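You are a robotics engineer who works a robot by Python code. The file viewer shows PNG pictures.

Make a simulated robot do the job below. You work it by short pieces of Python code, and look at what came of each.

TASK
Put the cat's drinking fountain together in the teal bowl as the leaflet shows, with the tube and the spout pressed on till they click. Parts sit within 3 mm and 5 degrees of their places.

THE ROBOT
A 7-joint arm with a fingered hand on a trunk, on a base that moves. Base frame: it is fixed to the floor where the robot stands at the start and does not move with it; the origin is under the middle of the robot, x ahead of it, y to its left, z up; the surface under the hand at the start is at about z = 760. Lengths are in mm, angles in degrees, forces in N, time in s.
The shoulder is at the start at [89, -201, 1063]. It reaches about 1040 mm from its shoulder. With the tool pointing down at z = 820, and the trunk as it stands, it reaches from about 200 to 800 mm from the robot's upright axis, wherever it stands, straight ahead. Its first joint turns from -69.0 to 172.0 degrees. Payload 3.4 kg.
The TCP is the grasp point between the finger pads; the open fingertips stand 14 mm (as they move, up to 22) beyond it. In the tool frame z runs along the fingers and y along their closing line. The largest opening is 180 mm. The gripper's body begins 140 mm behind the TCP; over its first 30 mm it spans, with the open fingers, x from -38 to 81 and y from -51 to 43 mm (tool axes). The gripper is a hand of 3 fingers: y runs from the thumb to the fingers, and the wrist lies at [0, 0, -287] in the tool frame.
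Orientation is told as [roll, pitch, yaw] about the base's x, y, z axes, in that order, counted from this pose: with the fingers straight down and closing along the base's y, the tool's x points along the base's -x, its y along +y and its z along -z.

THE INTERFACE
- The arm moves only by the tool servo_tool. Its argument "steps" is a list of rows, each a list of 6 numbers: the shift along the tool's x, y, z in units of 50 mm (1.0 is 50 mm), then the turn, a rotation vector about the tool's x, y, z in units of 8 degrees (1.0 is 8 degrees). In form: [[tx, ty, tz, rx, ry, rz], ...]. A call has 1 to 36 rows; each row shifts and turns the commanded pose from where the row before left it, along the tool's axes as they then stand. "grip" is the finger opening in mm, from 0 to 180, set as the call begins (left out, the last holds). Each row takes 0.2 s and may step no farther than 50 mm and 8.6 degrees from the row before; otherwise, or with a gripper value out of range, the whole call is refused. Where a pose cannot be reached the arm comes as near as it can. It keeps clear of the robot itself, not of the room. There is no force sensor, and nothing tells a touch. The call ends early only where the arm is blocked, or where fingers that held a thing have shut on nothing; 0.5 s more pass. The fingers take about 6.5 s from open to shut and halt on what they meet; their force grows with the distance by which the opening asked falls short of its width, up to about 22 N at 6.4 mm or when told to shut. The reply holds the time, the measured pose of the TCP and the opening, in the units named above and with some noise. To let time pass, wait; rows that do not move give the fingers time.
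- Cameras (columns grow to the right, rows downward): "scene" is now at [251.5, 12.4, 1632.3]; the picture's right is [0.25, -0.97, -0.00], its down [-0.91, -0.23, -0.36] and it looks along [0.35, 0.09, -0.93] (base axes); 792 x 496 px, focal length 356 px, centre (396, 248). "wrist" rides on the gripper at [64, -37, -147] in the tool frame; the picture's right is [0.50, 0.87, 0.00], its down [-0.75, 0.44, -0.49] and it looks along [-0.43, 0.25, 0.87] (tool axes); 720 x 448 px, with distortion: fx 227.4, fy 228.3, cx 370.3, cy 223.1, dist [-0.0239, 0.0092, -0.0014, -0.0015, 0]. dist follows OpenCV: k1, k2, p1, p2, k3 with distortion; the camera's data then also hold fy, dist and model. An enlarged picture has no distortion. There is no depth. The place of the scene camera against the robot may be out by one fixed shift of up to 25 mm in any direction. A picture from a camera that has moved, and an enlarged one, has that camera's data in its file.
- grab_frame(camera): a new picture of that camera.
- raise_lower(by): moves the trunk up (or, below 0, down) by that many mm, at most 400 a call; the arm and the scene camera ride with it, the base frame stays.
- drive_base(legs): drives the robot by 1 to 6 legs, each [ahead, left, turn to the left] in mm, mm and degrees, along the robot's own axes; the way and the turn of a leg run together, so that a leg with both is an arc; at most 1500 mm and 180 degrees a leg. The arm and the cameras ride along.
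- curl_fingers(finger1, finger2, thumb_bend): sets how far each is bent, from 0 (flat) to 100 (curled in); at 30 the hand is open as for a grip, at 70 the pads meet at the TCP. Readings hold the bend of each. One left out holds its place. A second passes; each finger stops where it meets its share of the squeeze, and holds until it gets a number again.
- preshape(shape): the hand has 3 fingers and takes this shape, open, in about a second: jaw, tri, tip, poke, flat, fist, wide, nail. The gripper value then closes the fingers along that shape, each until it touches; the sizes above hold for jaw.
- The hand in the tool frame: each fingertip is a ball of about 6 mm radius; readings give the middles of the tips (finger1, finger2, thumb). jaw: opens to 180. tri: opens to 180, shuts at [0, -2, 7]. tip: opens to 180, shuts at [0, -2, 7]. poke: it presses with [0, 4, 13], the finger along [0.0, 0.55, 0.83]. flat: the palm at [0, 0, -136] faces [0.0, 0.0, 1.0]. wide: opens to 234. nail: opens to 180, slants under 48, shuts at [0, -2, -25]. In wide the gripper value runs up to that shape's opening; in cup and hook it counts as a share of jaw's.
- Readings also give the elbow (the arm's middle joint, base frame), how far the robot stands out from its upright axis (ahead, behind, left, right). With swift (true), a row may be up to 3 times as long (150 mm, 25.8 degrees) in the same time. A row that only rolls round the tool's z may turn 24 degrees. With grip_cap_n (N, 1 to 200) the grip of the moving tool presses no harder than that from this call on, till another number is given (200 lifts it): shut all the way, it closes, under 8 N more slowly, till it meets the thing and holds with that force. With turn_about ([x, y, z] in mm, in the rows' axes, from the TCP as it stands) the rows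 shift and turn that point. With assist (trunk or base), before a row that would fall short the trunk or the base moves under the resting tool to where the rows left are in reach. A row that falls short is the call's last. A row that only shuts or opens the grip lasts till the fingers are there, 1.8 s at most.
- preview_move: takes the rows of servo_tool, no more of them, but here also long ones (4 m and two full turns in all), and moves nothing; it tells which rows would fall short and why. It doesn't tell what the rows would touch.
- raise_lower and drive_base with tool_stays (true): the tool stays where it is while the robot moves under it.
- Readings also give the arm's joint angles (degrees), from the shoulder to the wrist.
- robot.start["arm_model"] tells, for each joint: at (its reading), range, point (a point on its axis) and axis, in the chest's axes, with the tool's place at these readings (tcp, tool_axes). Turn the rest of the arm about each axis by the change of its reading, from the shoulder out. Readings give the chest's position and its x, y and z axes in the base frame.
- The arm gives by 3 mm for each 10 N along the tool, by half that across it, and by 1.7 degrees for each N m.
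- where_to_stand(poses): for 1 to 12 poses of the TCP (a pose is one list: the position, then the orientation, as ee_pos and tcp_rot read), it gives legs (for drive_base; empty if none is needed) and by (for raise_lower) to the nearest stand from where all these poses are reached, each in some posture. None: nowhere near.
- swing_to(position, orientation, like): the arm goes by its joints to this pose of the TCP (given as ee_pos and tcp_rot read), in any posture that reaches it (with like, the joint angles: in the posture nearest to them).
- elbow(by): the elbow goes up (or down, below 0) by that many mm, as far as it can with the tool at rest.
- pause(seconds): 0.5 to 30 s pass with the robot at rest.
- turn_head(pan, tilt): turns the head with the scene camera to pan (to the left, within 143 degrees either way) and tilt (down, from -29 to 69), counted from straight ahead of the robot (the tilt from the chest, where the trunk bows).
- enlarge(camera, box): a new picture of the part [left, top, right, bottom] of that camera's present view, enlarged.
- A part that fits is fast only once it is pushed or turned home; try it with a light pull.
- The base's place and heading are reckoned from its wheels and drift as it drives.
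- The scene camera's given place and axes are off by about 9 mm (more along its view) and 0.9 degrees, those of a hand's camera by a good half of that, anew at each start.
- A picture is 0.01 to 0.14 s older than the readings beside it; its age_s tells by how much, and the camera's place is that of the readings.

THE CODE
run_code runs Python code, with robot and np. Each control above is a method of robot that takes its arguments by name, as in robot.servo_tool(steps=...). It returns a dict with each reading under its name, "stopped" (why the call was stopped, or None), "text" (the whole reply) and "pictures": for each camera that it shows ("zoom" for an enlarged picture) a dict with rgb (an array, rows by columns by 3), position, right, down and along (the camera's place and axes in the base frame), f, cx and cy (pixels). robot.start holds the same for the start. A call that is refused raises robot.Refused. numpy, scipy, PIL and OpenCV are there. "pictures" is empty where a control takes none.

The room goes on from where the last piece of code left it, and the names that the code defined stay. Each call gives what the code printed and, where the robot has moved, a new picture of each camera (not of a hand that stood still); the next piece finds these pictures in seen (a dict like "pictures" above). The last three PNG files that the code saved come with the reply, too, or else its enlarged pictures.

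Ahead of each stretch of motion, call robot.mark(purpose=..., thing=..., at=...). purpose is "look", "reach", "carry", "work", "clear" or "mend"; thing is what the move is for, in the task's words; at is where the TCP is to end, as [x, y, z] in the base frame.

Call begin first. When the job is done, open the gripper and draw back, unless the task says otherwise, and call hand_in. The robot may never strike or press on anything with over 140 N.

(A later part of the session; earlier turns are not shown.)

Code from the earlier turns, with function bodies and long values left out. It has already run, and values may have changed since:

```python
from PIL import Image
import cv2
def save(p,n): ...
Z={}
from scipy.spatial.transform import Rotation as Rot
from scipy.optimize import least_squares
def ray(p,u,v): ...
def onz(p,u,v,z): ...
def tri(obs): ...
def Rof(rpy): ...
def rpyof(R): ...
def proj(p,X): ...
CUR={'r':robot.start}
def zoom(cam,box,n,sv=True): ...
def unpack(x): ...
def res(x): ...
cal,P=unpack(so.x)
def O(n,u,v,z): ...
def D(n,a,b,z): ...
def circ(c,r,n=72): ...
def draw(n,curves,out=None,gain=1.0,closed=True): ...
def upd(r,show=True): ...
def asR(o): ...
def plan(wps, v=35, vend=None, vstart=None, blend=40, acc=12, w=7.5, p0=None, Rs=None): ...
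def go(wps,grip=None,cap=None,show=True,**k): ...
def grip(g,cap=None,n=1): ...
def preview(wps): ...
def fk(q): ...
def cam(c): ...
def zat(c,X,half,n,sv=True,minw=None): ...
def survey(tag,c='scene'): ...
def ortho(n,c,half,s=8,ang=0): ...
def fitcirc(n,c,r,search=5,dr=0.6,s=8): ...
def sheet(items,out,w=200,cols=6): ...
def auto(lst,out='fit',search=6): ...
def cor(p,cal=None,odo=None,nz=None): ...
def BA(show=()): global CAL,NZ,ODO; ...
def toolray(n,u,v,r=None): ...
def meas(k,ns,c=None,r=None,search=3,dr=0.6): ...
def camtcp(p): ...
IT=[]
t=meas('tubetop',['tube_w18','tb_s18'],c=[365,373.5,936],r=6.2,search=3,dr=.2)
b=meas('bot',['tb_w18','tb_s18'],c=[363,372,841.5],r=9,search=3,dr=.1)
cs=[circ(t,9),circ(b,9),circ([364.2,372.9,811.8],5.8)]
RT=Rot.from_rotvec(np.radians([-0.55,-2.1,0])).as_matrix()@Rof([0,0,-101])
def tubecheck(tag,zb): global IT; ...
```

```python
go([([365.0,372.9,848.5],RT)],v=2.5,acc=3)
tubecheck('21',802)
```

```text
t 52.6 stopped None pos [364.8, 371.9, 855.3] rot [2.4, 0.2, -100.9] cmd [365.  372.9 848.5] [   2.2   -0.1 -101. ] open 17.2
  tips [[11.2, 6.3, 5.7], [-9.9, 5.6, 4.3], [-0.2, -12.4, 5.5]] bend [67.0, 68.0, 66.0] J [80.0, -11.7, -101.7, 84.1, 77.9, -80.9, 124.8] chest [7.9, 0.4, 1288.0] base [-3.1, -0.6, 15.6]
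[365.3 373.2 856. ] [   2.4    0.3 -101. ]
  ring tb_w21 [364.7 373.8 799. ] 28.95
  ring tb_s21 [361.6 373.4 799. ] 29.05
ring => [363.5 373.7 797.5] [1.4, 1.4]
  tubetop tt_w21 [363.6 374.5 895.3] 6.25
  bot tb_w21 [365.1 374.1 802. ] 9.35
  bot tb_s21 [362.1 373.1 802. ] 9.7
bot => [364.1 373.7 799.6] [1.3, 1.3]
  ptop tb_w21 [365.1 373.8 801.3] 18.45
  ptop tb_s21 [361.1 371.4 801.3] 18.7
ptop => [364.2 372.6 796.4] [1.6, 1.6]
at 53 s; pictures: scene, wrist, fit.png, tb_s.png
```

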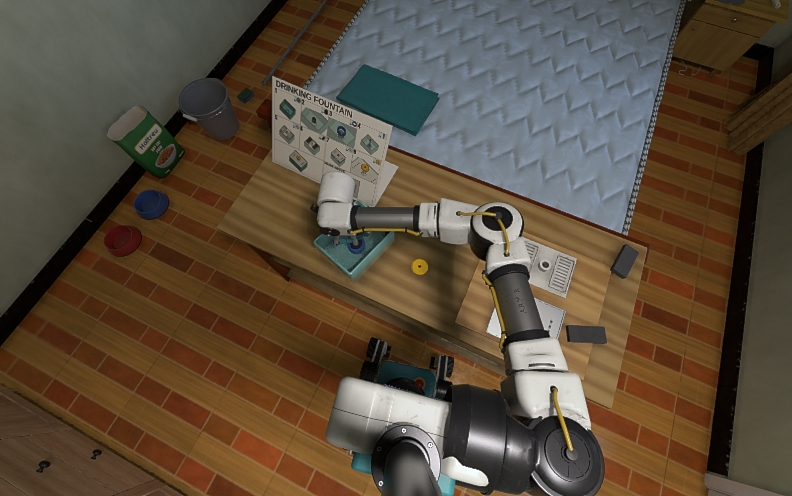

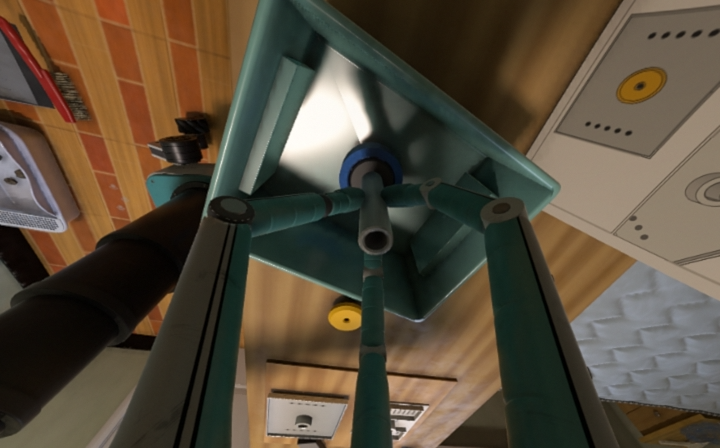

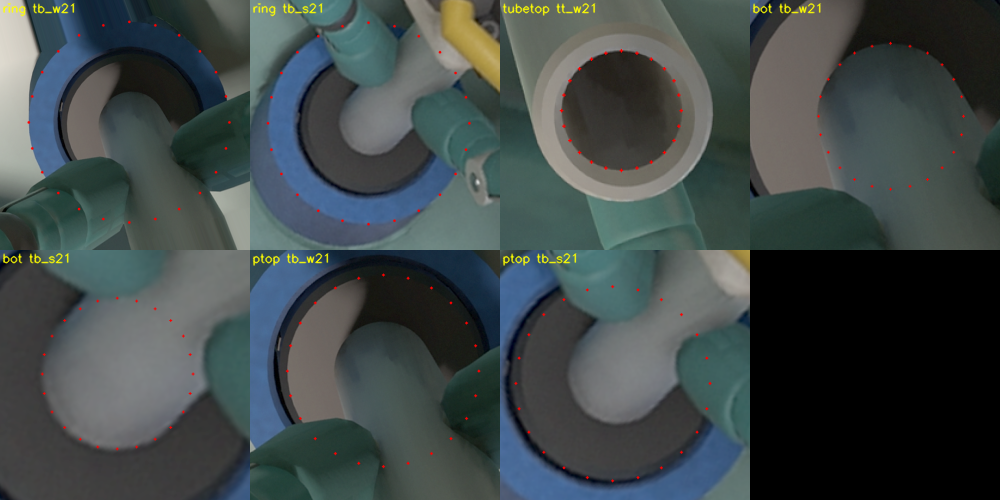

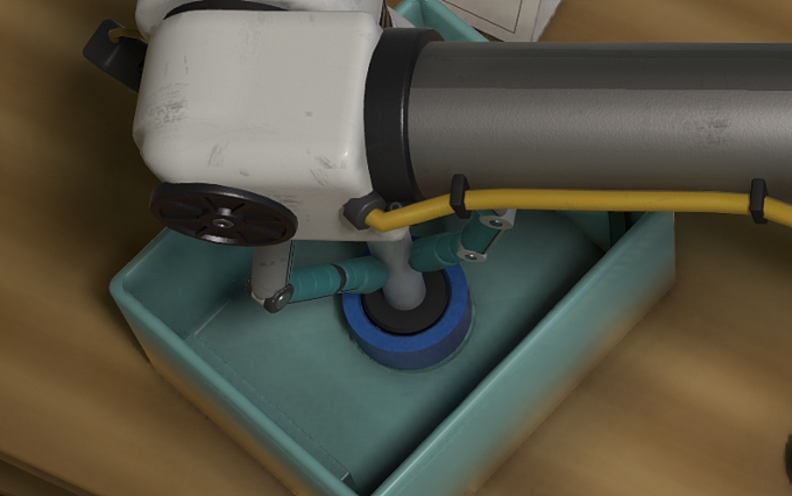

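```python
robot.mark(purpose='work',thing='tube',at=[365,373,860.5])
go([([365.0,372.9,860.5],RT)],v=4,acc=3)
tubecheck('22',805)
IT=[];meas('ptop',['tb_w22'],c=[364.5,373,801.3],r=18.45,search=3,dr=.3)
sheet([(n,np.clip(255*(ortho(n,[364,373,801.3],35)/255.)**.55,0,255).astype(np.uint8)) for n in('tb_w21','tb_w22','tb_s21','tb_s22')],'cmp',w=450,cols=2)
```

```text
t 53.8 stopped None pos [363.9, 374.1, 861.2] rot [2.2, 0.1, -100.9] cmd [365.  372.9 860.5] [   2.2   -0.1 -101. ] open 16.7
  tips [[11.2, 6.3, 5.7], [-9.7, 5.3, 5.6], [0.2, -12.7, 6.3]] bend [68.0, 68.0, 66.0] J [80.3, -11.7, -101.1, 84.3, 78.4, -81.6, 124.8] chest [9.6, 2.4, 1287.3] base [-3.2, -0.5, 15.6]
[364.6 374.3 860.9] [   2.2   -0.1 -101. ]
  ring tb_w22 [365.6 373.6 799. ] 28.9
  ring tb_s22 [362.6 373.6 799. ] 29.05
ring => [364.4 373.7 798. ] [1.4, 1.4]
  tubetop tt_w22 [360.9 376.1 898.3] 6.3
  bot tb_w22 [365.2 374.2 805. ] 9.5
  bot tb_s22 [362.2 373.9 805. ] 9.7
bot => [364.  374.2 803.7] [1.4, 1.4]
  ptop tb_w22 [365.7 373.1 801.3] 18.75
  ptop tb_s22 [361.9 373.2 801.3] 18.9
ptop => [364.  373.3 800.3] [1.9, 1.9]
  ptop tb_w22 [365.7 373.1 801.3] 18.8
at 54 s; pictures: scene, wrist, fit.png, tb_s.png, cmp.png
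```

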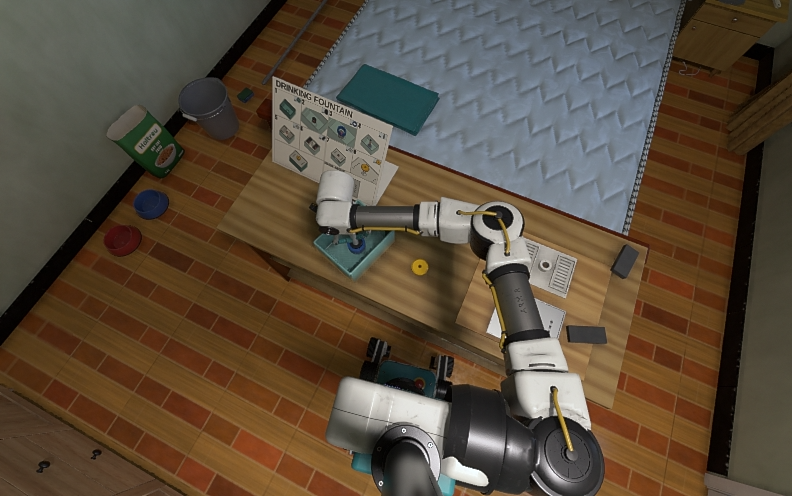

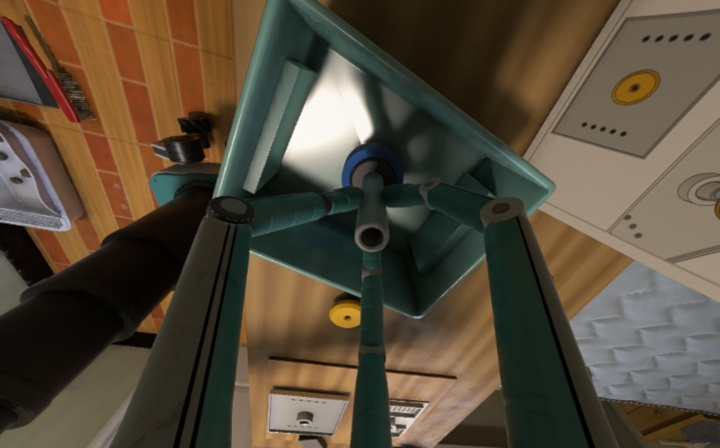

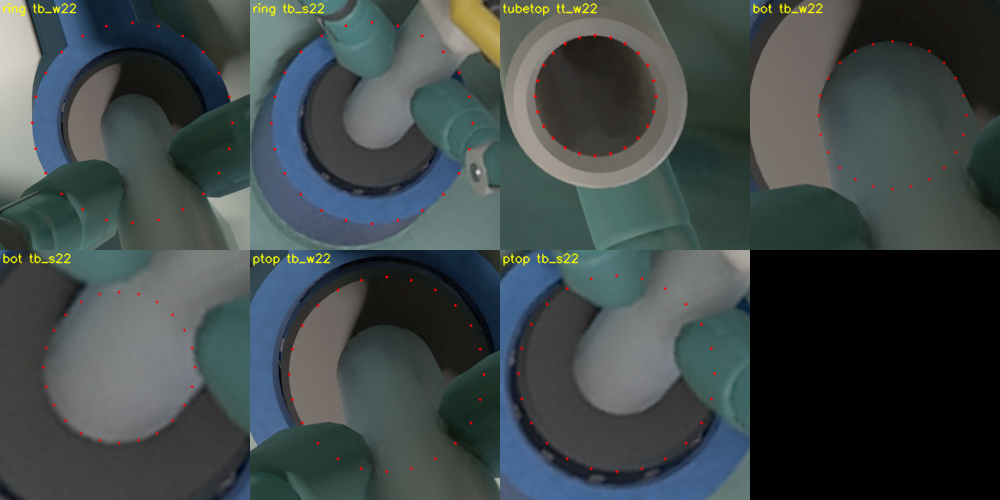

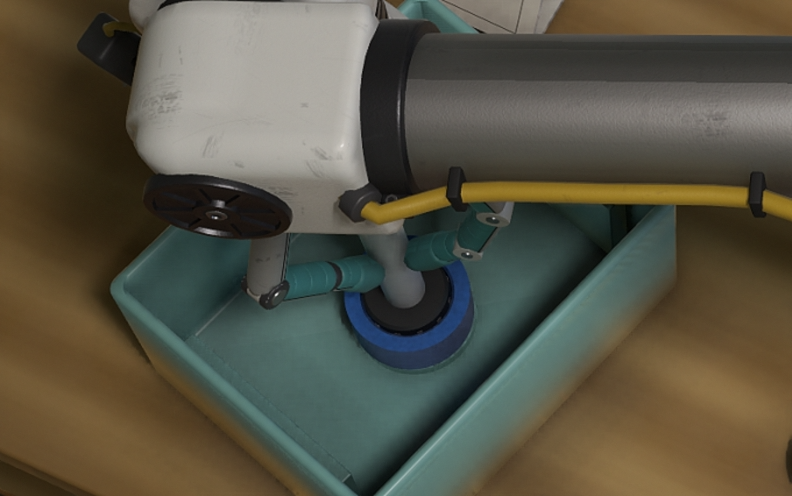

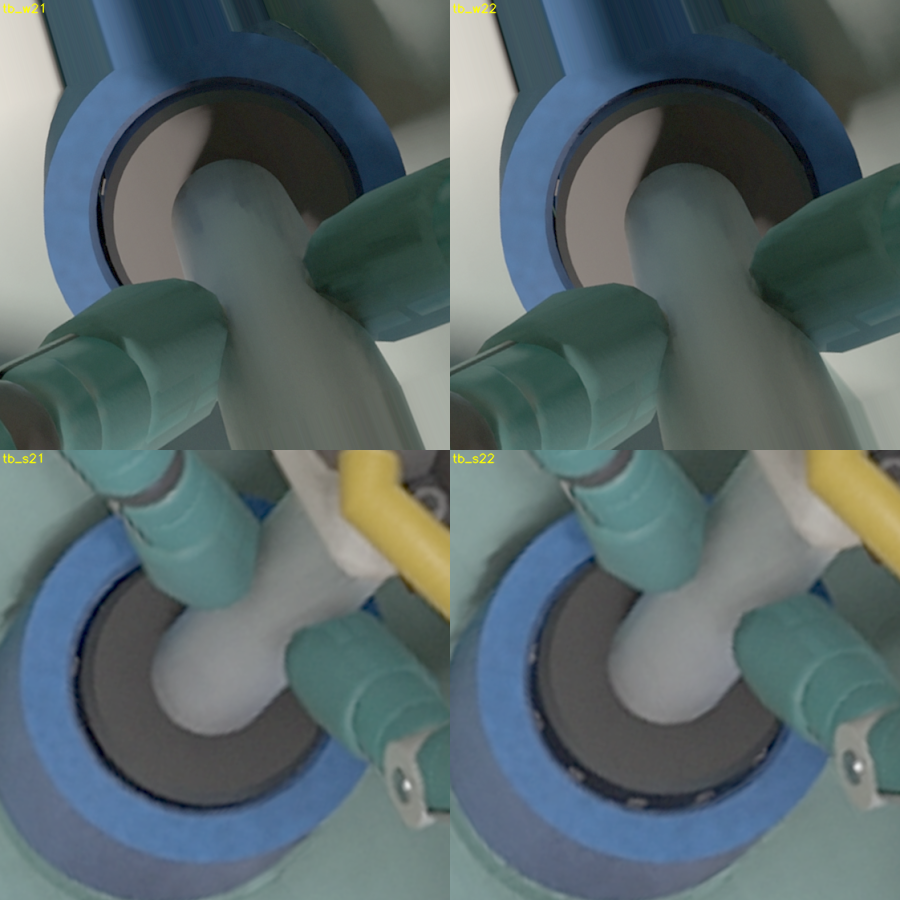

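```python
robot.mark(purpose='work',thing='tube',at=[365.6,372.6,855])
go([([365.6,372.6,854.5],RT)],v=3,acc=3)
tubecheck('23',802)
```

```text
t 54.9 stopped None pos [364.5, 373.1, 856.8] rot [2.3, 0.1, -100.9] cmd [365.6 372.6 854.5] [   2.2   -0.1 -101. ] open 16.7
  tips [[11.2, 6.3, 5.7], [-10.0, 6.1, 6.9], [0.2, -12.7, 6.3]] bend [67.0, 68.0, 66.0] J [80.0, -11.5, -101.4, 84.3, 78.0, -81.3, 124.8] chest [9.5, 2.0, 1287.4] base [-3.1, -0.6, 15.6]
[365.6 371.5 857.9] [   2.3   -0.  -101. ]
  ring tb_w23 [366.1 371.9 799. ] 28.95
  ring tb_s23 [363.4 373.1 799. ] 29.0
ring => [364.5 372.6 800. ] [1.4, 1.4]
  tubetop tt_w23 [362.7 372.6 895.3] 6.3
  bot tb_w23 [365.9 371.6 802. ] 9.5
  bot tb_s23 [363.4 372.8 802. ] 9.85
bot => [364.4 372.3 803.1] [1.3, 1.3]
  ptop tb_w23 [364.6 374.1 801.3] 18.75
  ptop tb_s23 [361.5 370.6 801.3] 18.9
ptop => [364.4 372.4 795. ] [1.1, 1.1]
at 55 s; pictures: scene, wrist, fit.png, tb_s.png
```

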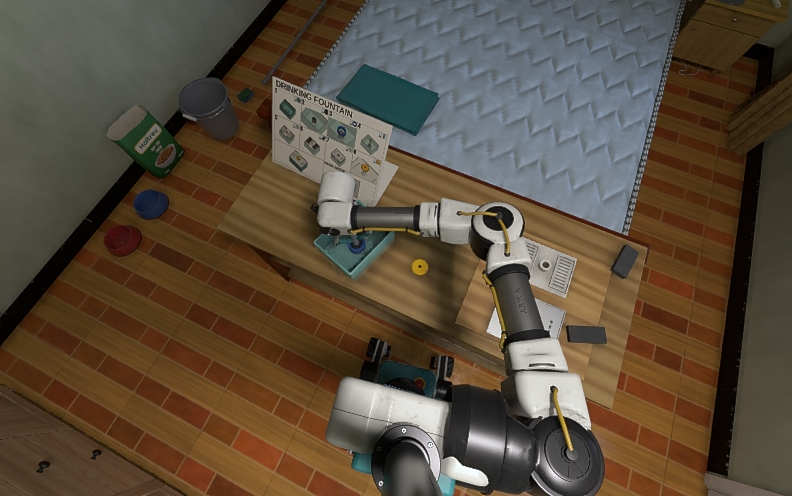

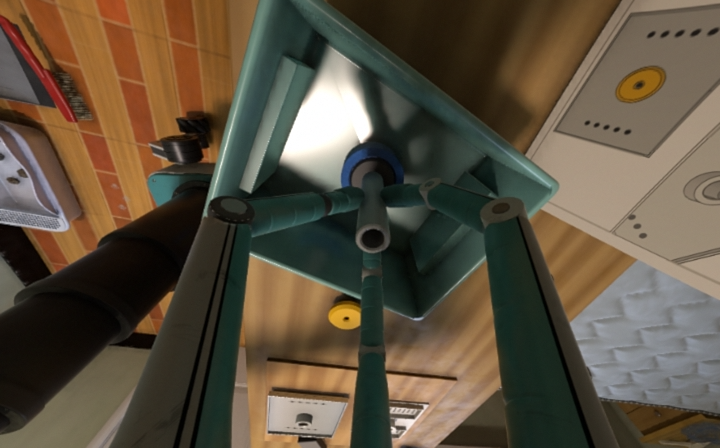

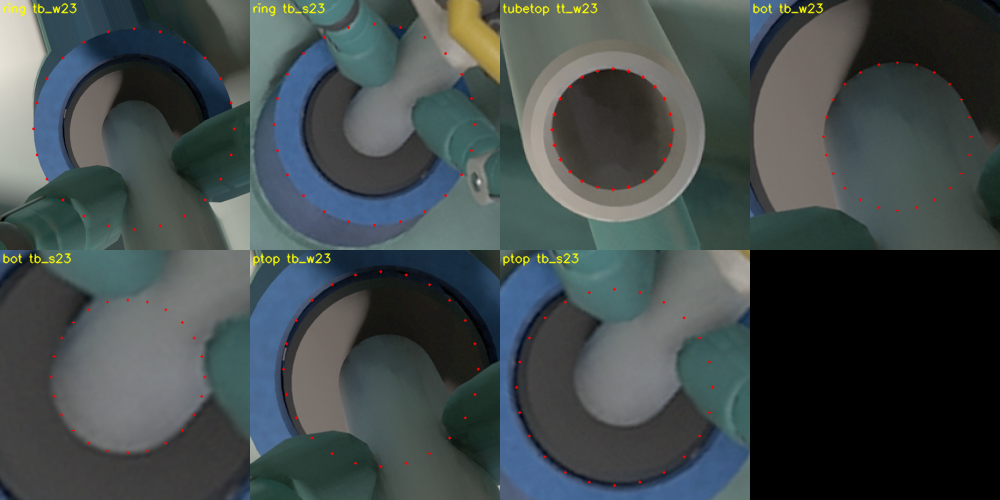

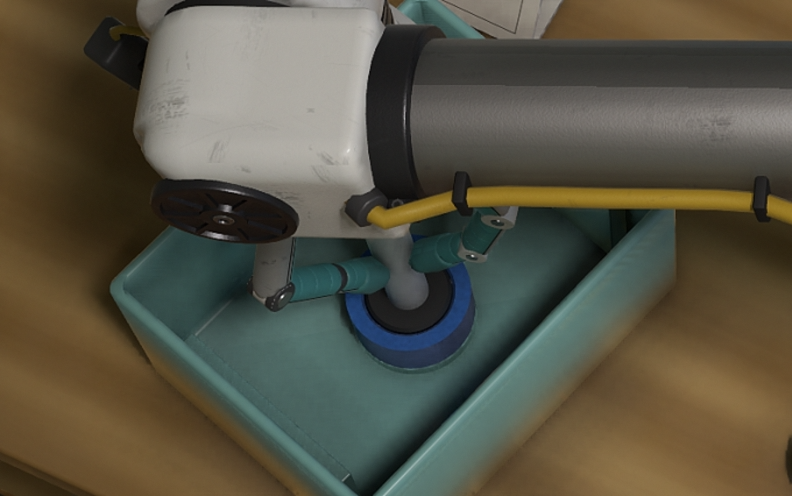

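```python
robot.mark(purpose='clear',thing='tube',at=[365.6,372.6,940])
grip(32)
zat('wrist',[364,373,802],22,'tb_w24',False);zat('wrist',[364,373,895],20,'tt_w24',False);Z['full_w24']=cam('wrist')
IT=[];meas('ring',['tb_w24'],c=[365,373,799],r=29);meas('bot',['tb_w24'],c=[365,373,802],r=9.4);meas('tubetop',['tt_w24'],c=[364,373,895.3],r=6.2)
robot.mark(purpose='reach',thing='tray',at=[598,-189,790])
go([([365.6,372.6,950],-101),([598,-189,920],-145),([598,-189,845],-145)],grip=46,v=40,acc=9,blend=35)
zat('wrist',P['traytop'],50,'hub_w25',False);zat('wrist',P['traytop'],110,'tray_w25');zat('scene',[364,373,830],125,'bowl_s25');zat('scene',[364,373,840],50,'tube_s25');zat('scene',P['traytop'],100,'tray_s25',False)
zat('wrist',[740,-400,780],70,'pad2_w25',False);zat('wrist',[460,-370,780],70,'pad1_w25',False);zat('wrist',P['lidhub'],110,'lid_w25',False);Z['full_w25']=cam('wrist')
print(*camtcp(Z['hub_w25']));meas('traytop',['hub_w25'],r=17.7,search=5)
```

```text
t 56.1 stopped None pos [363.4, 371.7, 854.7] rot [2.2, 0.1, -100.9] cmd [365.6 372.6 854.5] [   2.2   -0.1 -101. ] open 33.6
  tips [[19.9, 10.7, 6.5], [-19.0, 12.0, 6.6], [0.2, -22.6, 7.1]] bend [63.0, 63.0, 63.0] J [79.9, -11.5, -101.5, 84.2, 77.9, -81.2, 124.7] chest [9.6, 2.2, 1287.4] base [-3.2, -0.6, 15.6]
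  ring tb_w24 [365.3 372.6 799. ] 28.9
  bot tb_w24 [365.9 372.3 802. ] 9.5
  tubetop tt_w24 [365.1 372.9 895.3] 6.2
t 62.1 stopped None pos [596.9, -188.4, 844.1] rot [0.0, 0.2, -145.0] cmd [ 598. -189.  845.] [   0.    0. -145.] open 44.6
  tips [[25.2, 15.3, 7.9], [-25.6, 13.6, 7.2], [0.7, -28.8, 6.7]] bend [60.0, 60.0, 60.0] J [80.0, 62.9, -99.7, 109.8, 77.7, -73.6, 119.9] chest [9.8, -4.4, 1285.4] base [-3.1, -0.6, 15.6]
[ 598.8 -189.6  845.4] [   0.2    0.3 -145. ]
  traytop hub_w25 [ 596.9 -189.8  791.5] 18.15
at 62 s; pictures: scene, wrist, tray_w25.png, bowl_s25.png, tube_s25.png
```

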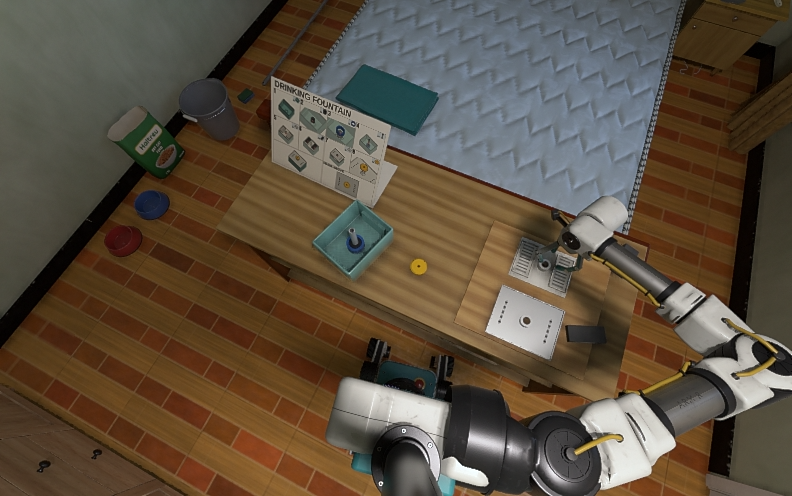

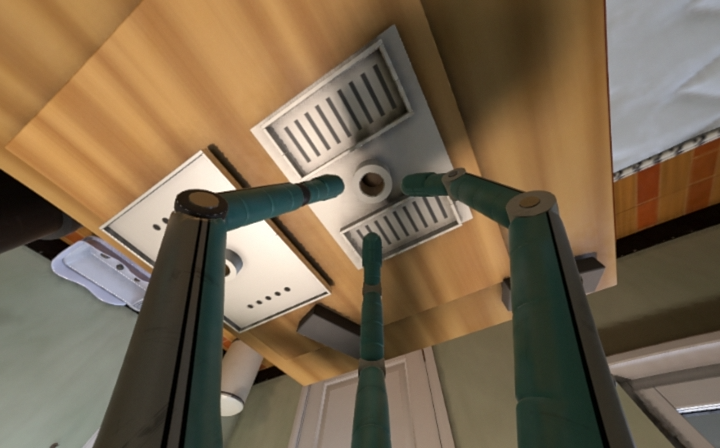

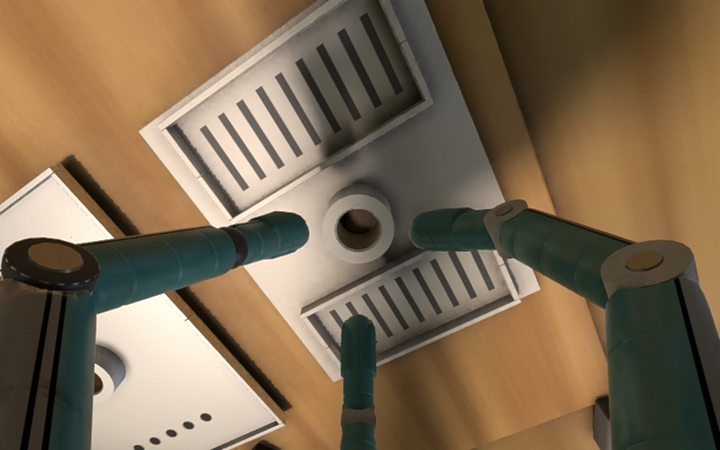

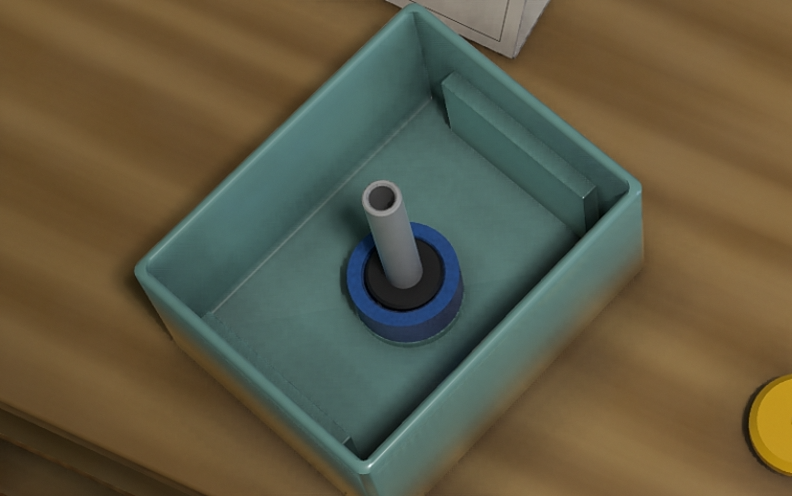

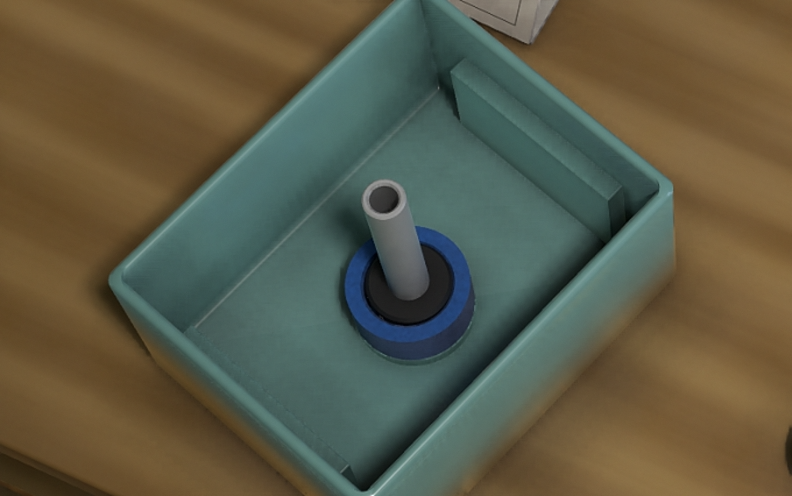

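```python
print(CUR['r']['elbow'],CUR['r']['stands out']);sc=cor(cam('scene'));print('wall',onz(sc,745,200,0),onz(sc,722,400,0))
save(Z['tray_w15'],'tray_w15.png');save(Z['tray_s25'],'tray_s25.png');zat('wrist',[593,-150,780],75,'well_w25')
```

```text
[357.7, -446.6, 1243.1] [599.0, 290.0, 270.0, 611.0]
wall [ 1941.1 -1223.8    -0. ] [  763.6 -1333.5     0. ]
at 62 s; pictures: tray_w15.png, tray_s25.png, well_w25.png
```

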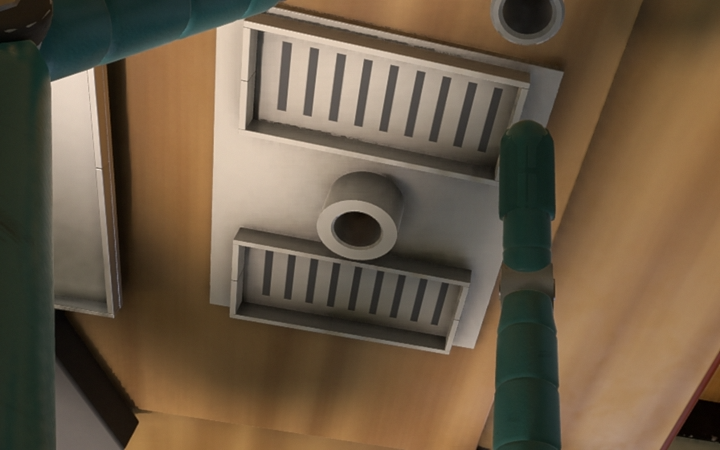

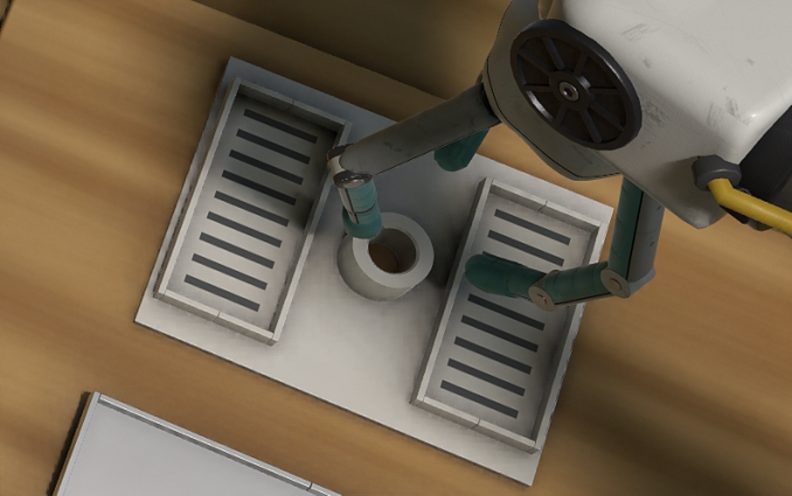

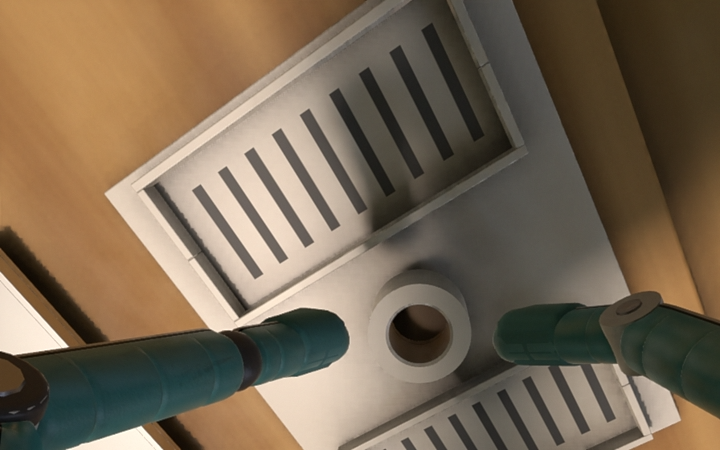

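```python
def frame(c,ang): 
    a=np.radians(ang);return lambda pts: np.array(c)+np.atleast_2d(pts)@np.array([[np.cos(a),np.sin(a),0],[-np.sin(a),np.cos(a),0],[0,0,1]])
# local a: long axis (+ = left well), b: + = near side
tp={'tray':[('p',1,1,252,406),('p',-1,1,643,461),('p',1,-1,272,132),('p',-1,-1,642,181),('o',1,-1,281,151),('i',1,-1,396,166),('i',-1,-1,526,184),('o',-1,-1,642,198),('h',0,0,464,278)],
'tray_w15':[('p',1,-1,563,71),('p',-1,1,209,304),('p',-1,-1,474,349),('o',1,-1,530,83),('i',1,1,238,128),('o',1,1,244,22),('i',-1,1,233,239),('i',-1,-1,470,282),('o',-1,1,230,317),('o',-1,-1,449,354),('b',-1,1,239,228),('b',-1,-1,471,270),('h',0,0,357,230)],
'tray_s25':[('p',1,-1,230,57),('p',1,1,135,320),('p',-1,1,531,484),('p',-1,-1,613,208),('o',1,-1,235,77),('i',1,-1,352,123),('i',-1,-1,485,177),('o',-1,-1,601,222),('h',0,0,393,251)],
'well_w25':[('p',1,1,105,193),('p',-1,-1,679,420),('o',1,1,132,185),('i',1,-1,527,152),('o',-1,-1,652,437),('h',0,0,420,335)]}
def tm(x,k,sa,sb):
    L,W,a0,a1,b1,h,H=x[4:11]
    return frame(x[:3],x[3])({'p':[sa*L,sb*W,0],'o':[sa*a1,sb*b1,h],'i':[sa*a0,sb*b1,h],'b':[sa*a0,sb*b1,0],'h':[0,0,H]}[k])[0]
def rs(x):
    r=[]
    for j,(n,l) in enumerate(tp.items()):
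        p=cor(Z[n]);d=x[11+3*j:14+3*j]
        for k,sa,sb,u,v in l: r+=list(proj(p,tm(x,k,sa,sb)+d)[0]-[u,v])
        r+=list(d/1.2)
    return r
so=least_squares(rs,np.r_[597,-189,772,85,90,70,31,87,57,10,19,np.zeros(12)]);print(so.x,np.abs(so.fun).max());TR=so.x
Z['full_w24']['cam']='wrist'
save(Z['bowl_w2'],'bowl_w2.png');im=Z['full_w24']['rgb'];Image.fromarray(im).resize((1440,896),Image.BICUBIC).save('f24.png')
```

```text
[ 597.2 -187.9  774.3   94.9   91.3   71.1   32.    87.2   57.7    8.2   19.6    0.2    1.2    0.8    0.2   -1.3    0.8   -0.7    1.4   -1.1    0.2
   -1.3   -0.5] 4.402754713261686
at 62 s; pictures: bowl_w2.png, f24.png
```

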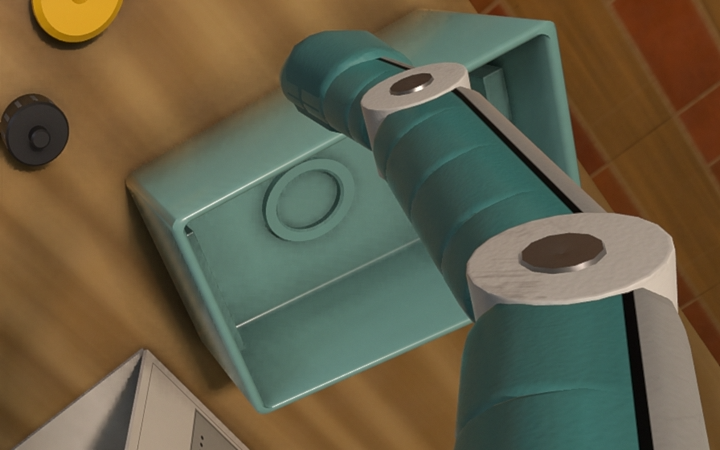

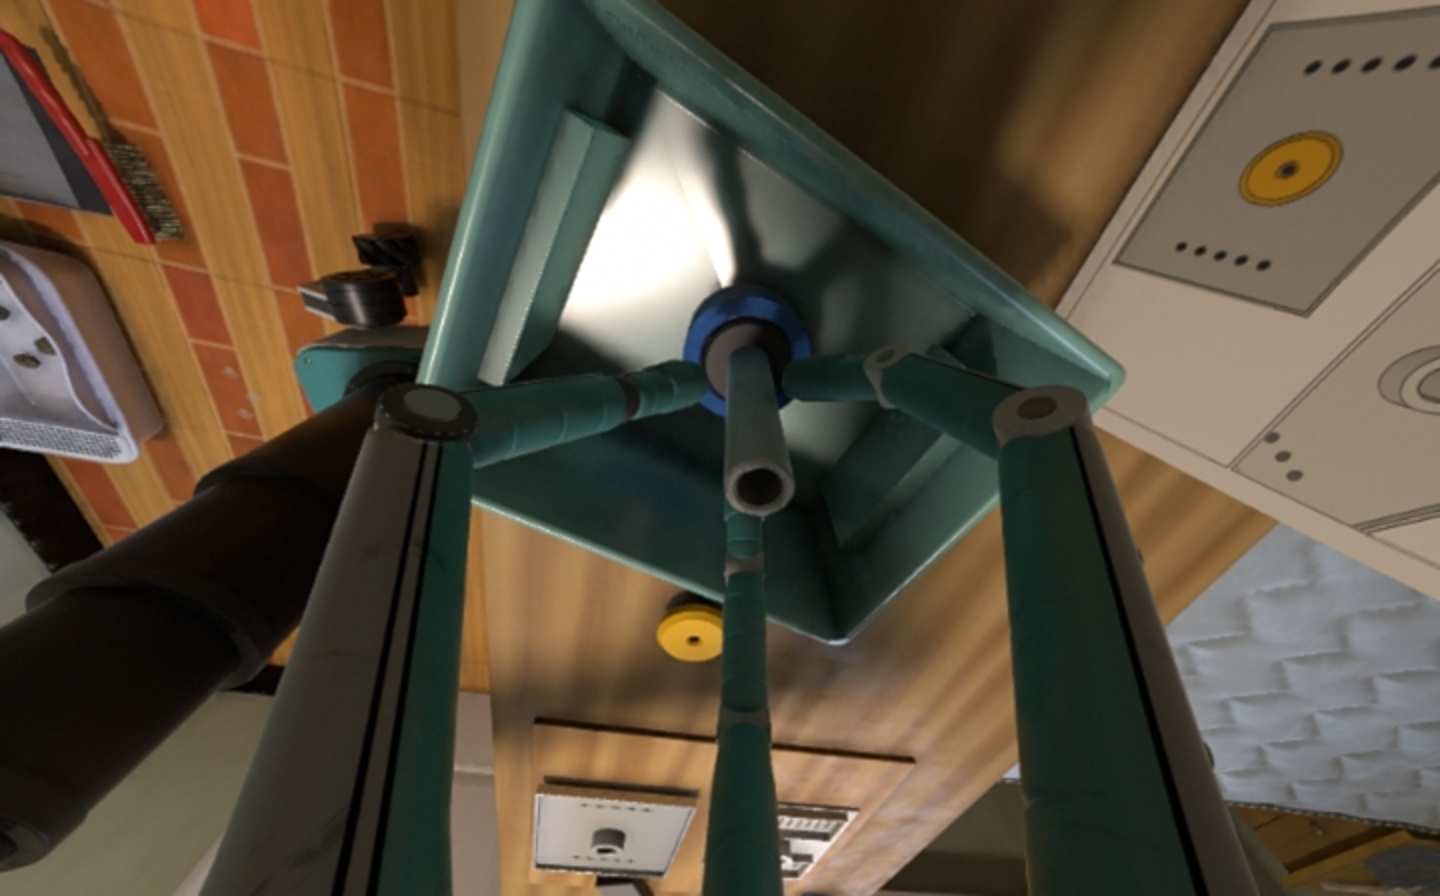

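```python
C=lambda n:cor(Z[n])
print('far ledge R',tri([(C('bowl_s25'),584,194),(C('tube_w18'),452,329),(C('held_w6'),517,414)]))
print('far ledge R outer',tri([(C('bowl_s25'),596,187),(C('tube_w18'),467,338),(C('held_w6'),543,431)]))
print('near ledge R',tri([(C('bowl_s25'),350,436),(C('tube_w18'),113,153),(C('seat_w6'),19,261)]))
def rect(c,ang,L,W,n=12):
    cs=np.array([[L,W],[-L,W],[-L,-W],[L,-W],[L,W]]);pts=np.vstack([np.linspace(cs[i],cs[i+1],n,endpoint=False) for i in range(4)])
    return frame(c,ang)(np.c_[pts,np.zeros(len(pts))])
def osheet(items,out,half=110,s=3,cols=2,g=.7):
    it=[]
    for n,c,ang,rs in items:
        im=np.clip(255*(ortho(n,c,half,s,ang)/255.)**g,0,255).astype(np.uint8)
        for q in rs:
            if len(q)==2: q=(-q[0],q[0],-q[1],q[1])
            for a in np.arange(q[0],q[1],4):
                for b in q[2:]: cv2.circle(im,(int(round((half+a)*s)),int(round((half-b)*s))),1,(255,0,0),-1)
            for b in np.arange(q[2],q[3],4):
                for a in q[:2]: cv2.circle(im,(int(round((half+a)*s)),int(round((half-b)*s))),1,(255,0,0),-1)
        it.append((n,im))
    sheet(it,out,w=2*half*s+1,cols=cols)
osheet([(n,[364.6,372.6,862],-11.5,[(99,79),(93,73)]) for n in('bowl','bowl_s25','bowl_w2','full_w24')],'o')
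```

```text
far ledge R (array([436.8, 306.8, 827.5]), [0.3, 0.6, 0.6])
far ledge R outer (array([445.1, 303.9, 827.3]), [1.5, 0.6, 1.1])
near ledge R (array([271.4, 340.9, 825.9]), [1.3, 0.9, 0.4])
at 62 s; pictures: o.png
```

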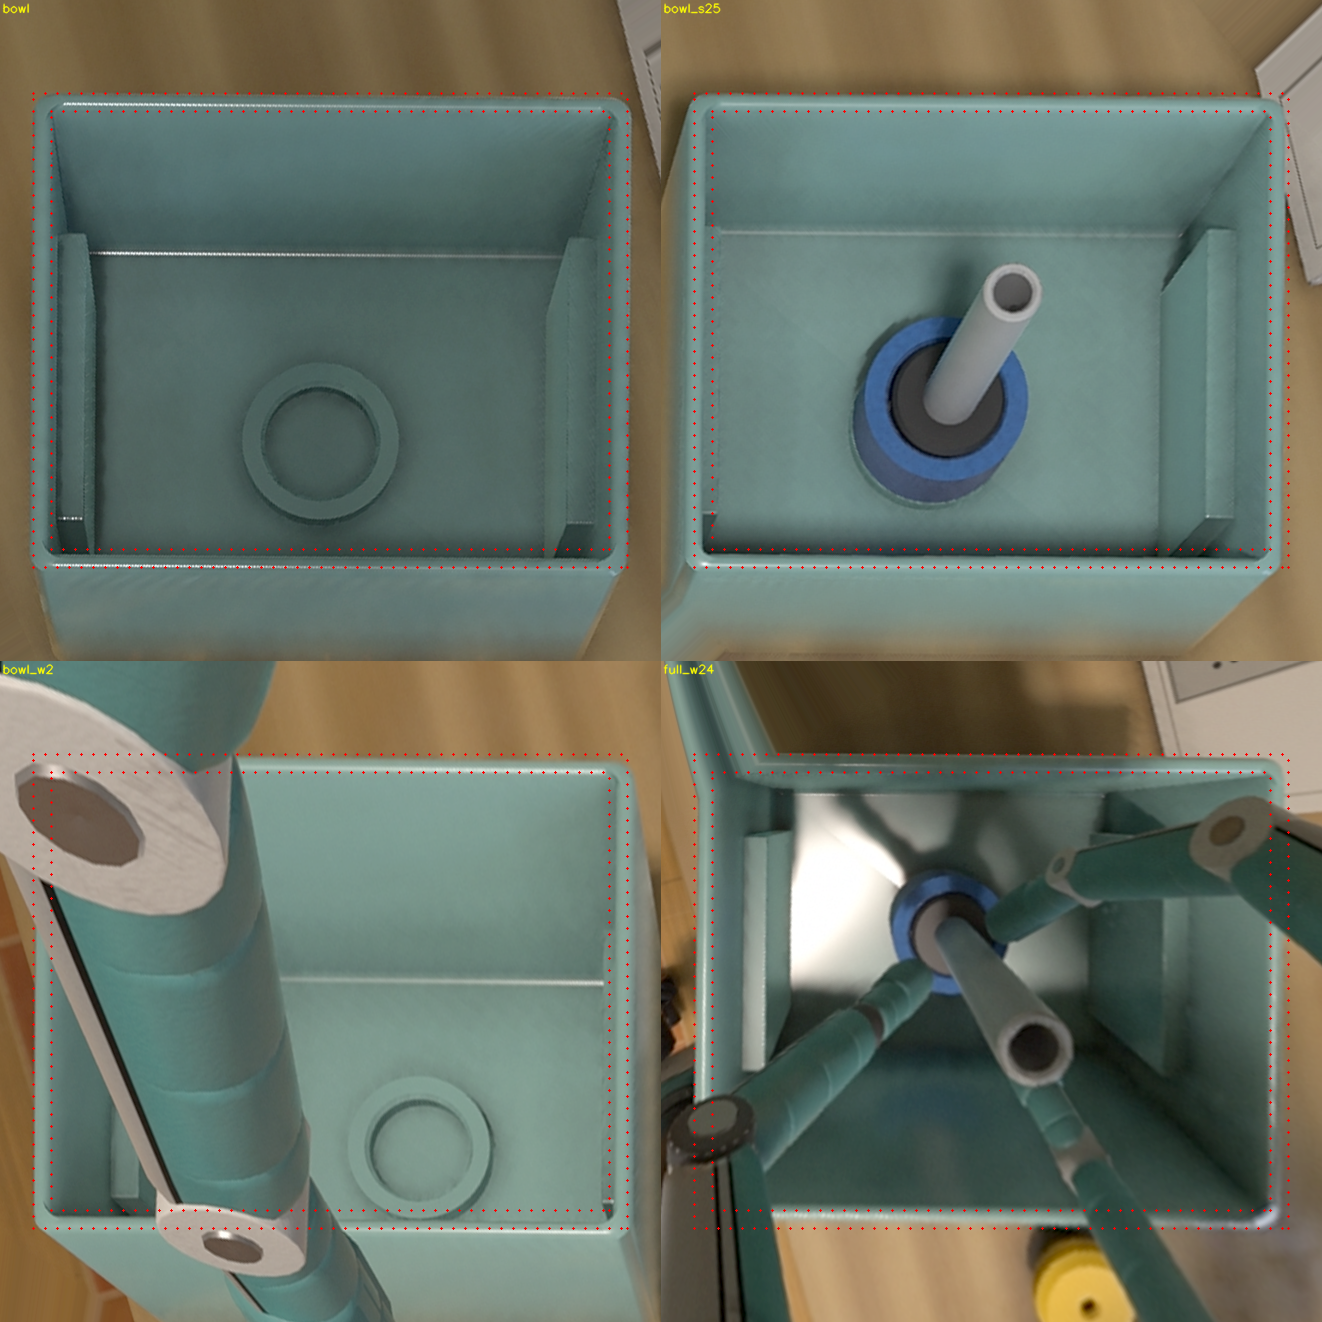

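```python
go([([597.8,-188.4,793.3],-145)],v=14,acc=4)
zat('wrist',[597,-188,790],50,'hub_w26',False)
grip(0,cap=16)
zat('wrist',[597,-188,790],50,'hub_w27');zat('wrist',[597,-188,780],130,'tray_w27',False);Z['full_w27']=cam('wrist')
IT=[]
for n in('hub_w26','hub_w27'): print(*camtcp(Z[n]));meas('traytop',[n],c=[597,-188.5,794],r=18,search=4)
```

```text
t 63.8 stopped None pos [594.9, -189.2, 793.7] rot [0.1, 0.2, -145.0] cmd [ 597.8 -188.4  793.3] [   0.    0. -145.] open 44.6
  tips [[25.2, 15.3, 7.9], [-25.6, 13.6, 7.2], [0.7, -28.8, 6.7]] bend [60.0, 60.0, 60.0] J [74.9, 60.8, -100.8, 106.3, 74.1, -68.8, 120.0] chest [9.8, -4.4, 1285.4] base [-3.2, -0.6, 15.6]
t 65.1 stopped None pos [594.9, -189.2, 793.5] rot [0.1, 0.2, -145.0] cmd [ 597.8 -188.4  793.3] [   0.    0. -145.] open 31.3
  tips [[20.0, 10.8, 7.3], [-17.1, 9.6, 6.9], [1.1, -21.2, 6.4]] bend [63.0, 64.0, 63.0] J [74.9, 60.8, -100.8, 106.3, 74.0, -68.7, 120.1] chest [9.9, -4.4, 1285.4] base [-3.2, -0.6, 15.6]
[ 597.4 -189.   793.1] [   0.1    0.2 -145. ]
  traytop hub_w26 [ 597.5 -187.5  794. ] 17.8
[ 597.4 -189.1  792.9] [   0.2    0.3 -145. ]
  traytop hub_w27 [ 597.5 -187.9  794. ] 17.8
at 65 s; pictures: scene, wrist, hub_w27.png
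```

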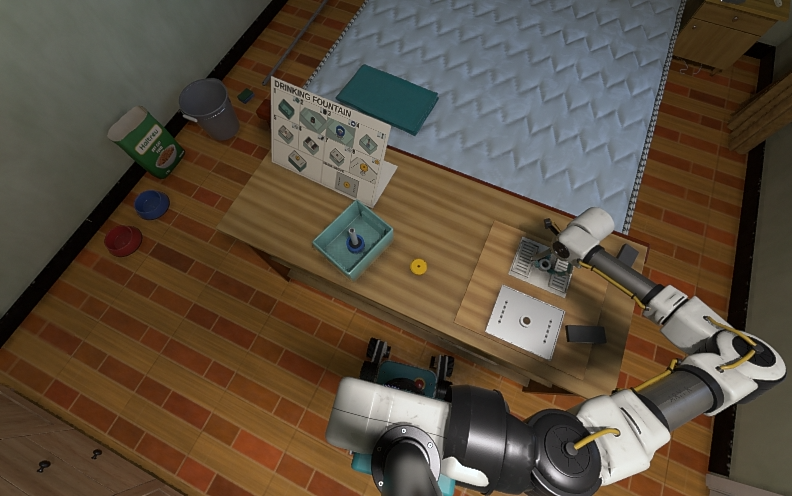

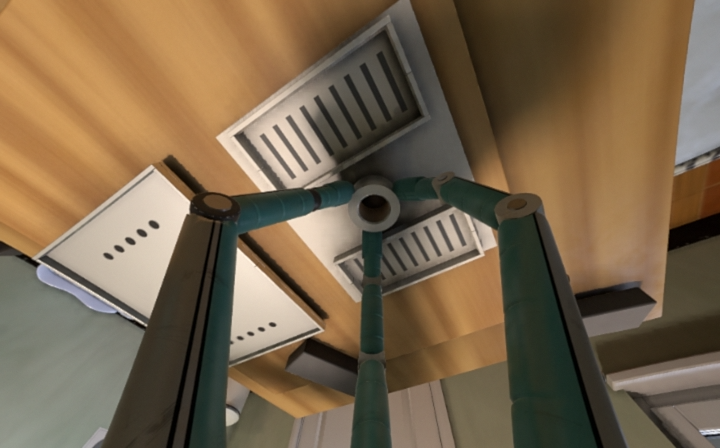

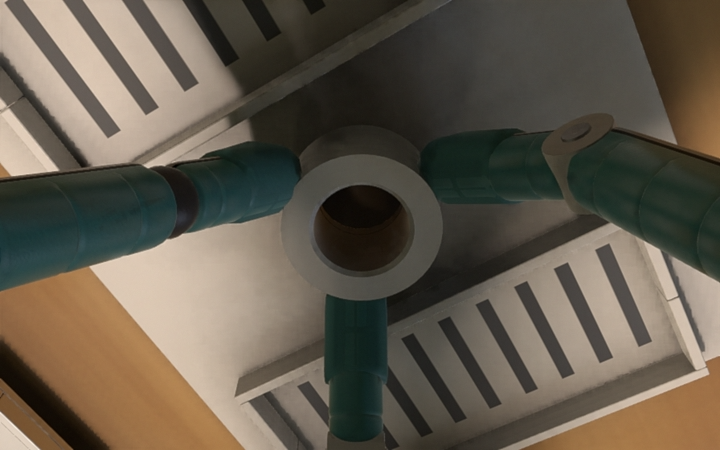

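```python
zat('wrist',[740,-400,780],65,'pad2_w27',False);zat('wrist',[460,-370,780],70,'pad1_w27',False);zat('wrist',P['lidhub'],100,'lid_w27',False)
IT=[];TS=meas('tubetop',['tube_s25'],c=[364,373,895.3],r=6.2);meas('ring',['tube_s25'],c=[364,373,799],r=29)
robot.mark(purpose='carry',thing='tray',at=[366.5,372.8,849])
go([([597.8,-188.4,860],-145),([470,120,935],-100),([366.5,372.8,935],-71.6)],v=32,acc=6,blend=45)
zat('wrist',[365,373,936],45,'hub_w28',False);zat('scene',[365,373,900],125,'tray_s28');Z['full_w28']=cam('wrist');zat('wrist',[365,373,916],110,'tray_w28',False)
zat('scene',[740,-400,780],65,'pad2_s28',False);zat('scene',[460,-370,780],70,'pad1_s28',False)
print(*camtcp(Z['hub_w28']));h=meas('hub',['hub_w28','tray_s28'],c=[365,373,936],r=17.8,search=4)
osheet([(n,[h[0],h[1],h[2]-19.6],-11.7,[(91.3,71.1)]) for n in('tray_w28','tray_s28')],'o')
```

```text
tubetop tube_s25 [363.7 371.9 895.3] 6.25
  ring tube_s25 [363.4 373.1 799. ] 29.0
t 71.5 stopped None pos [364.7, 371.9, 935.5] rot [0.3, 0.1, -71.8] cmd [366.5 372.8 935. ] [  0.    0.  -71.6] open 31.0
  tips [[18.9, 12.3, 6.2], [-18.5, 10.7, 7.3], [-0.8, -19.0, 5.8]] bend [63.0, 63.0, 63.0] J [86.2, -9.7, -94.9, 87.9, 85.0, -85.7, 95.4] chest [8.7, 1.7, 1285.7] base [-3.2, -0.6, 15.6]
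[364.6 372.6 934.9] [  0.2   0.1 -71.7]
  hub hub_w28 [364.6 373.1 936. ] 17.8
  hub tray_s28 [363.1 372.2 936. ] 18.0
hub => [364.2 372.8 934.8] [0.7, 0.7]
at 72 s; pictures: scene, wrist, tray_s28.png, o.png
```

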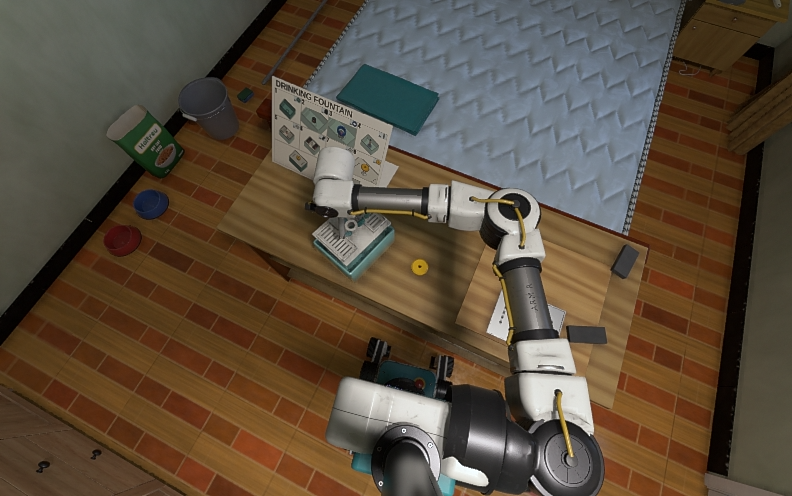

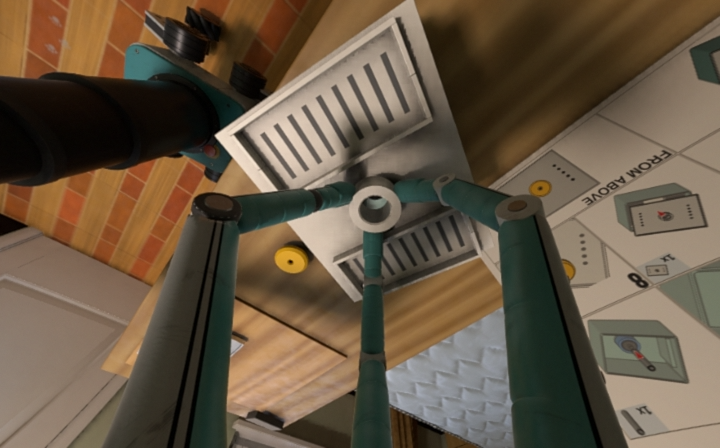

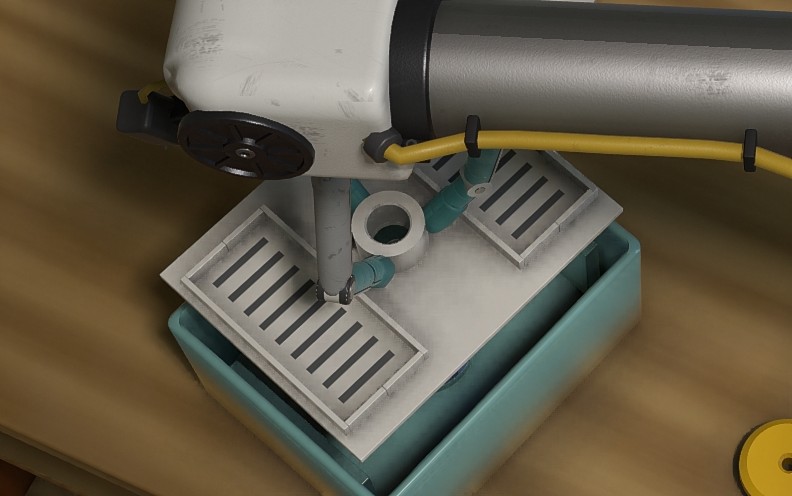

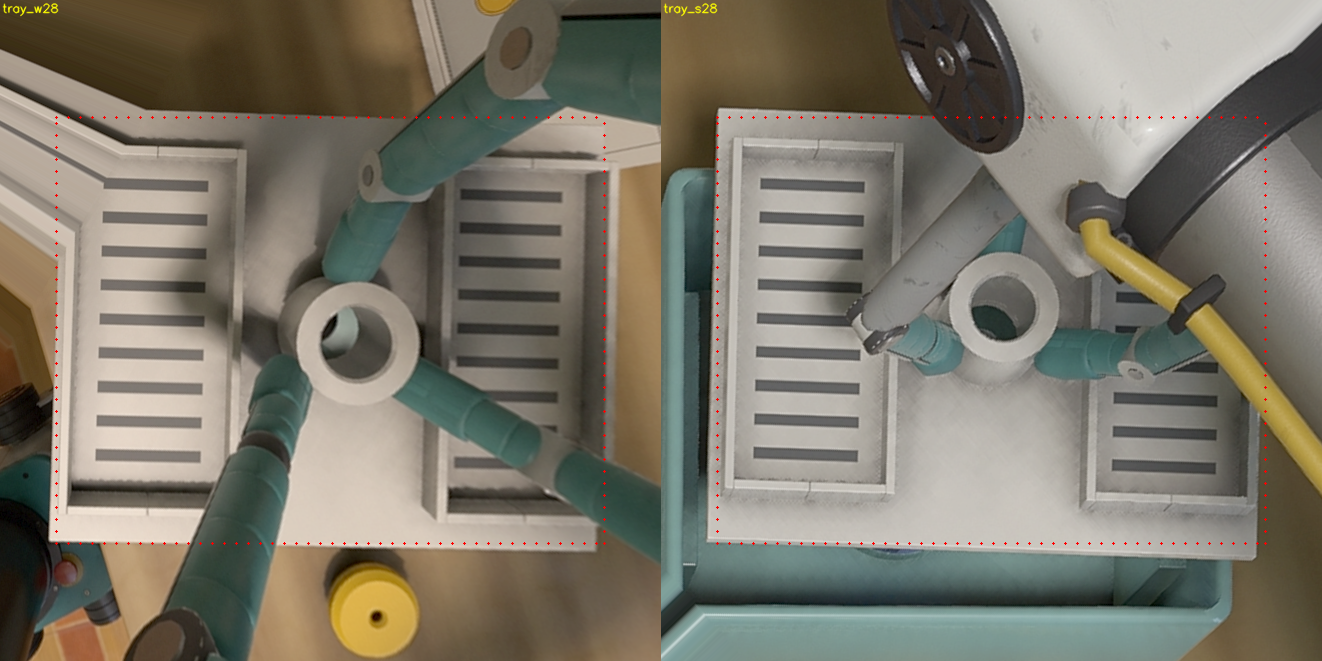

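```python
go([([366.9,372.7,922],-70.1),([366.9,372.7,889],-70.1)],v=7,acc=3,blend=3)
zat('wrist',[365,373,890],45,'hub_w29');zat('scene',[365,373,860],125,'tray_s29',False);Z['full_w29']=cam('wrist')
IT=[];print(*camtcp(Z['hub_w29']));h=meas('hub',['hub_w29','tray_s29'],c=[365,373,889.5],r=17.8,search=4)
osheet([(n,[h[0],h[1],h[2]-19.6],-11.7,[(91.3,71.1)]) for n in('full_w29','tray_s29')]+[(n,[h[0],h[1],861],-11.7,[(99,79)]) for n in('full_w29','tray_s29')],'o')
```

```text
t 73.7 stopped None pos [365.1, 370.9, 889.2] rot [0.1, 0.1, -70.2] cmd [366.9 372.7 889. ] [  0.    0.  -70.1] open 31.3
  tips [[18.9, 12.3, 6.2], [-18.5, 10.7, 7.3], [-0.1, -20.3, 6.0]] bend [63.0, 64.0, 63.0] J [83.1, -10.1, -98.7, 86.0, 82.4, -82.2, 93.0] chest [8.8, 1.9, 1285.4] base [-3.1, -0.6, 15.6]
[366.5 370.3 888.9] [  0.1   0.2 -70.1]
  hub hub_w29 [366.5 371.  889.5] 17.9
  hub tray_s29 [363.9 372.7 889.5] 17.95
hub => [364.1 371.9 892.6] [1.1, 1.1]
at 74 s; pictures: scene, wrist, hub_w29.png, o.png
```

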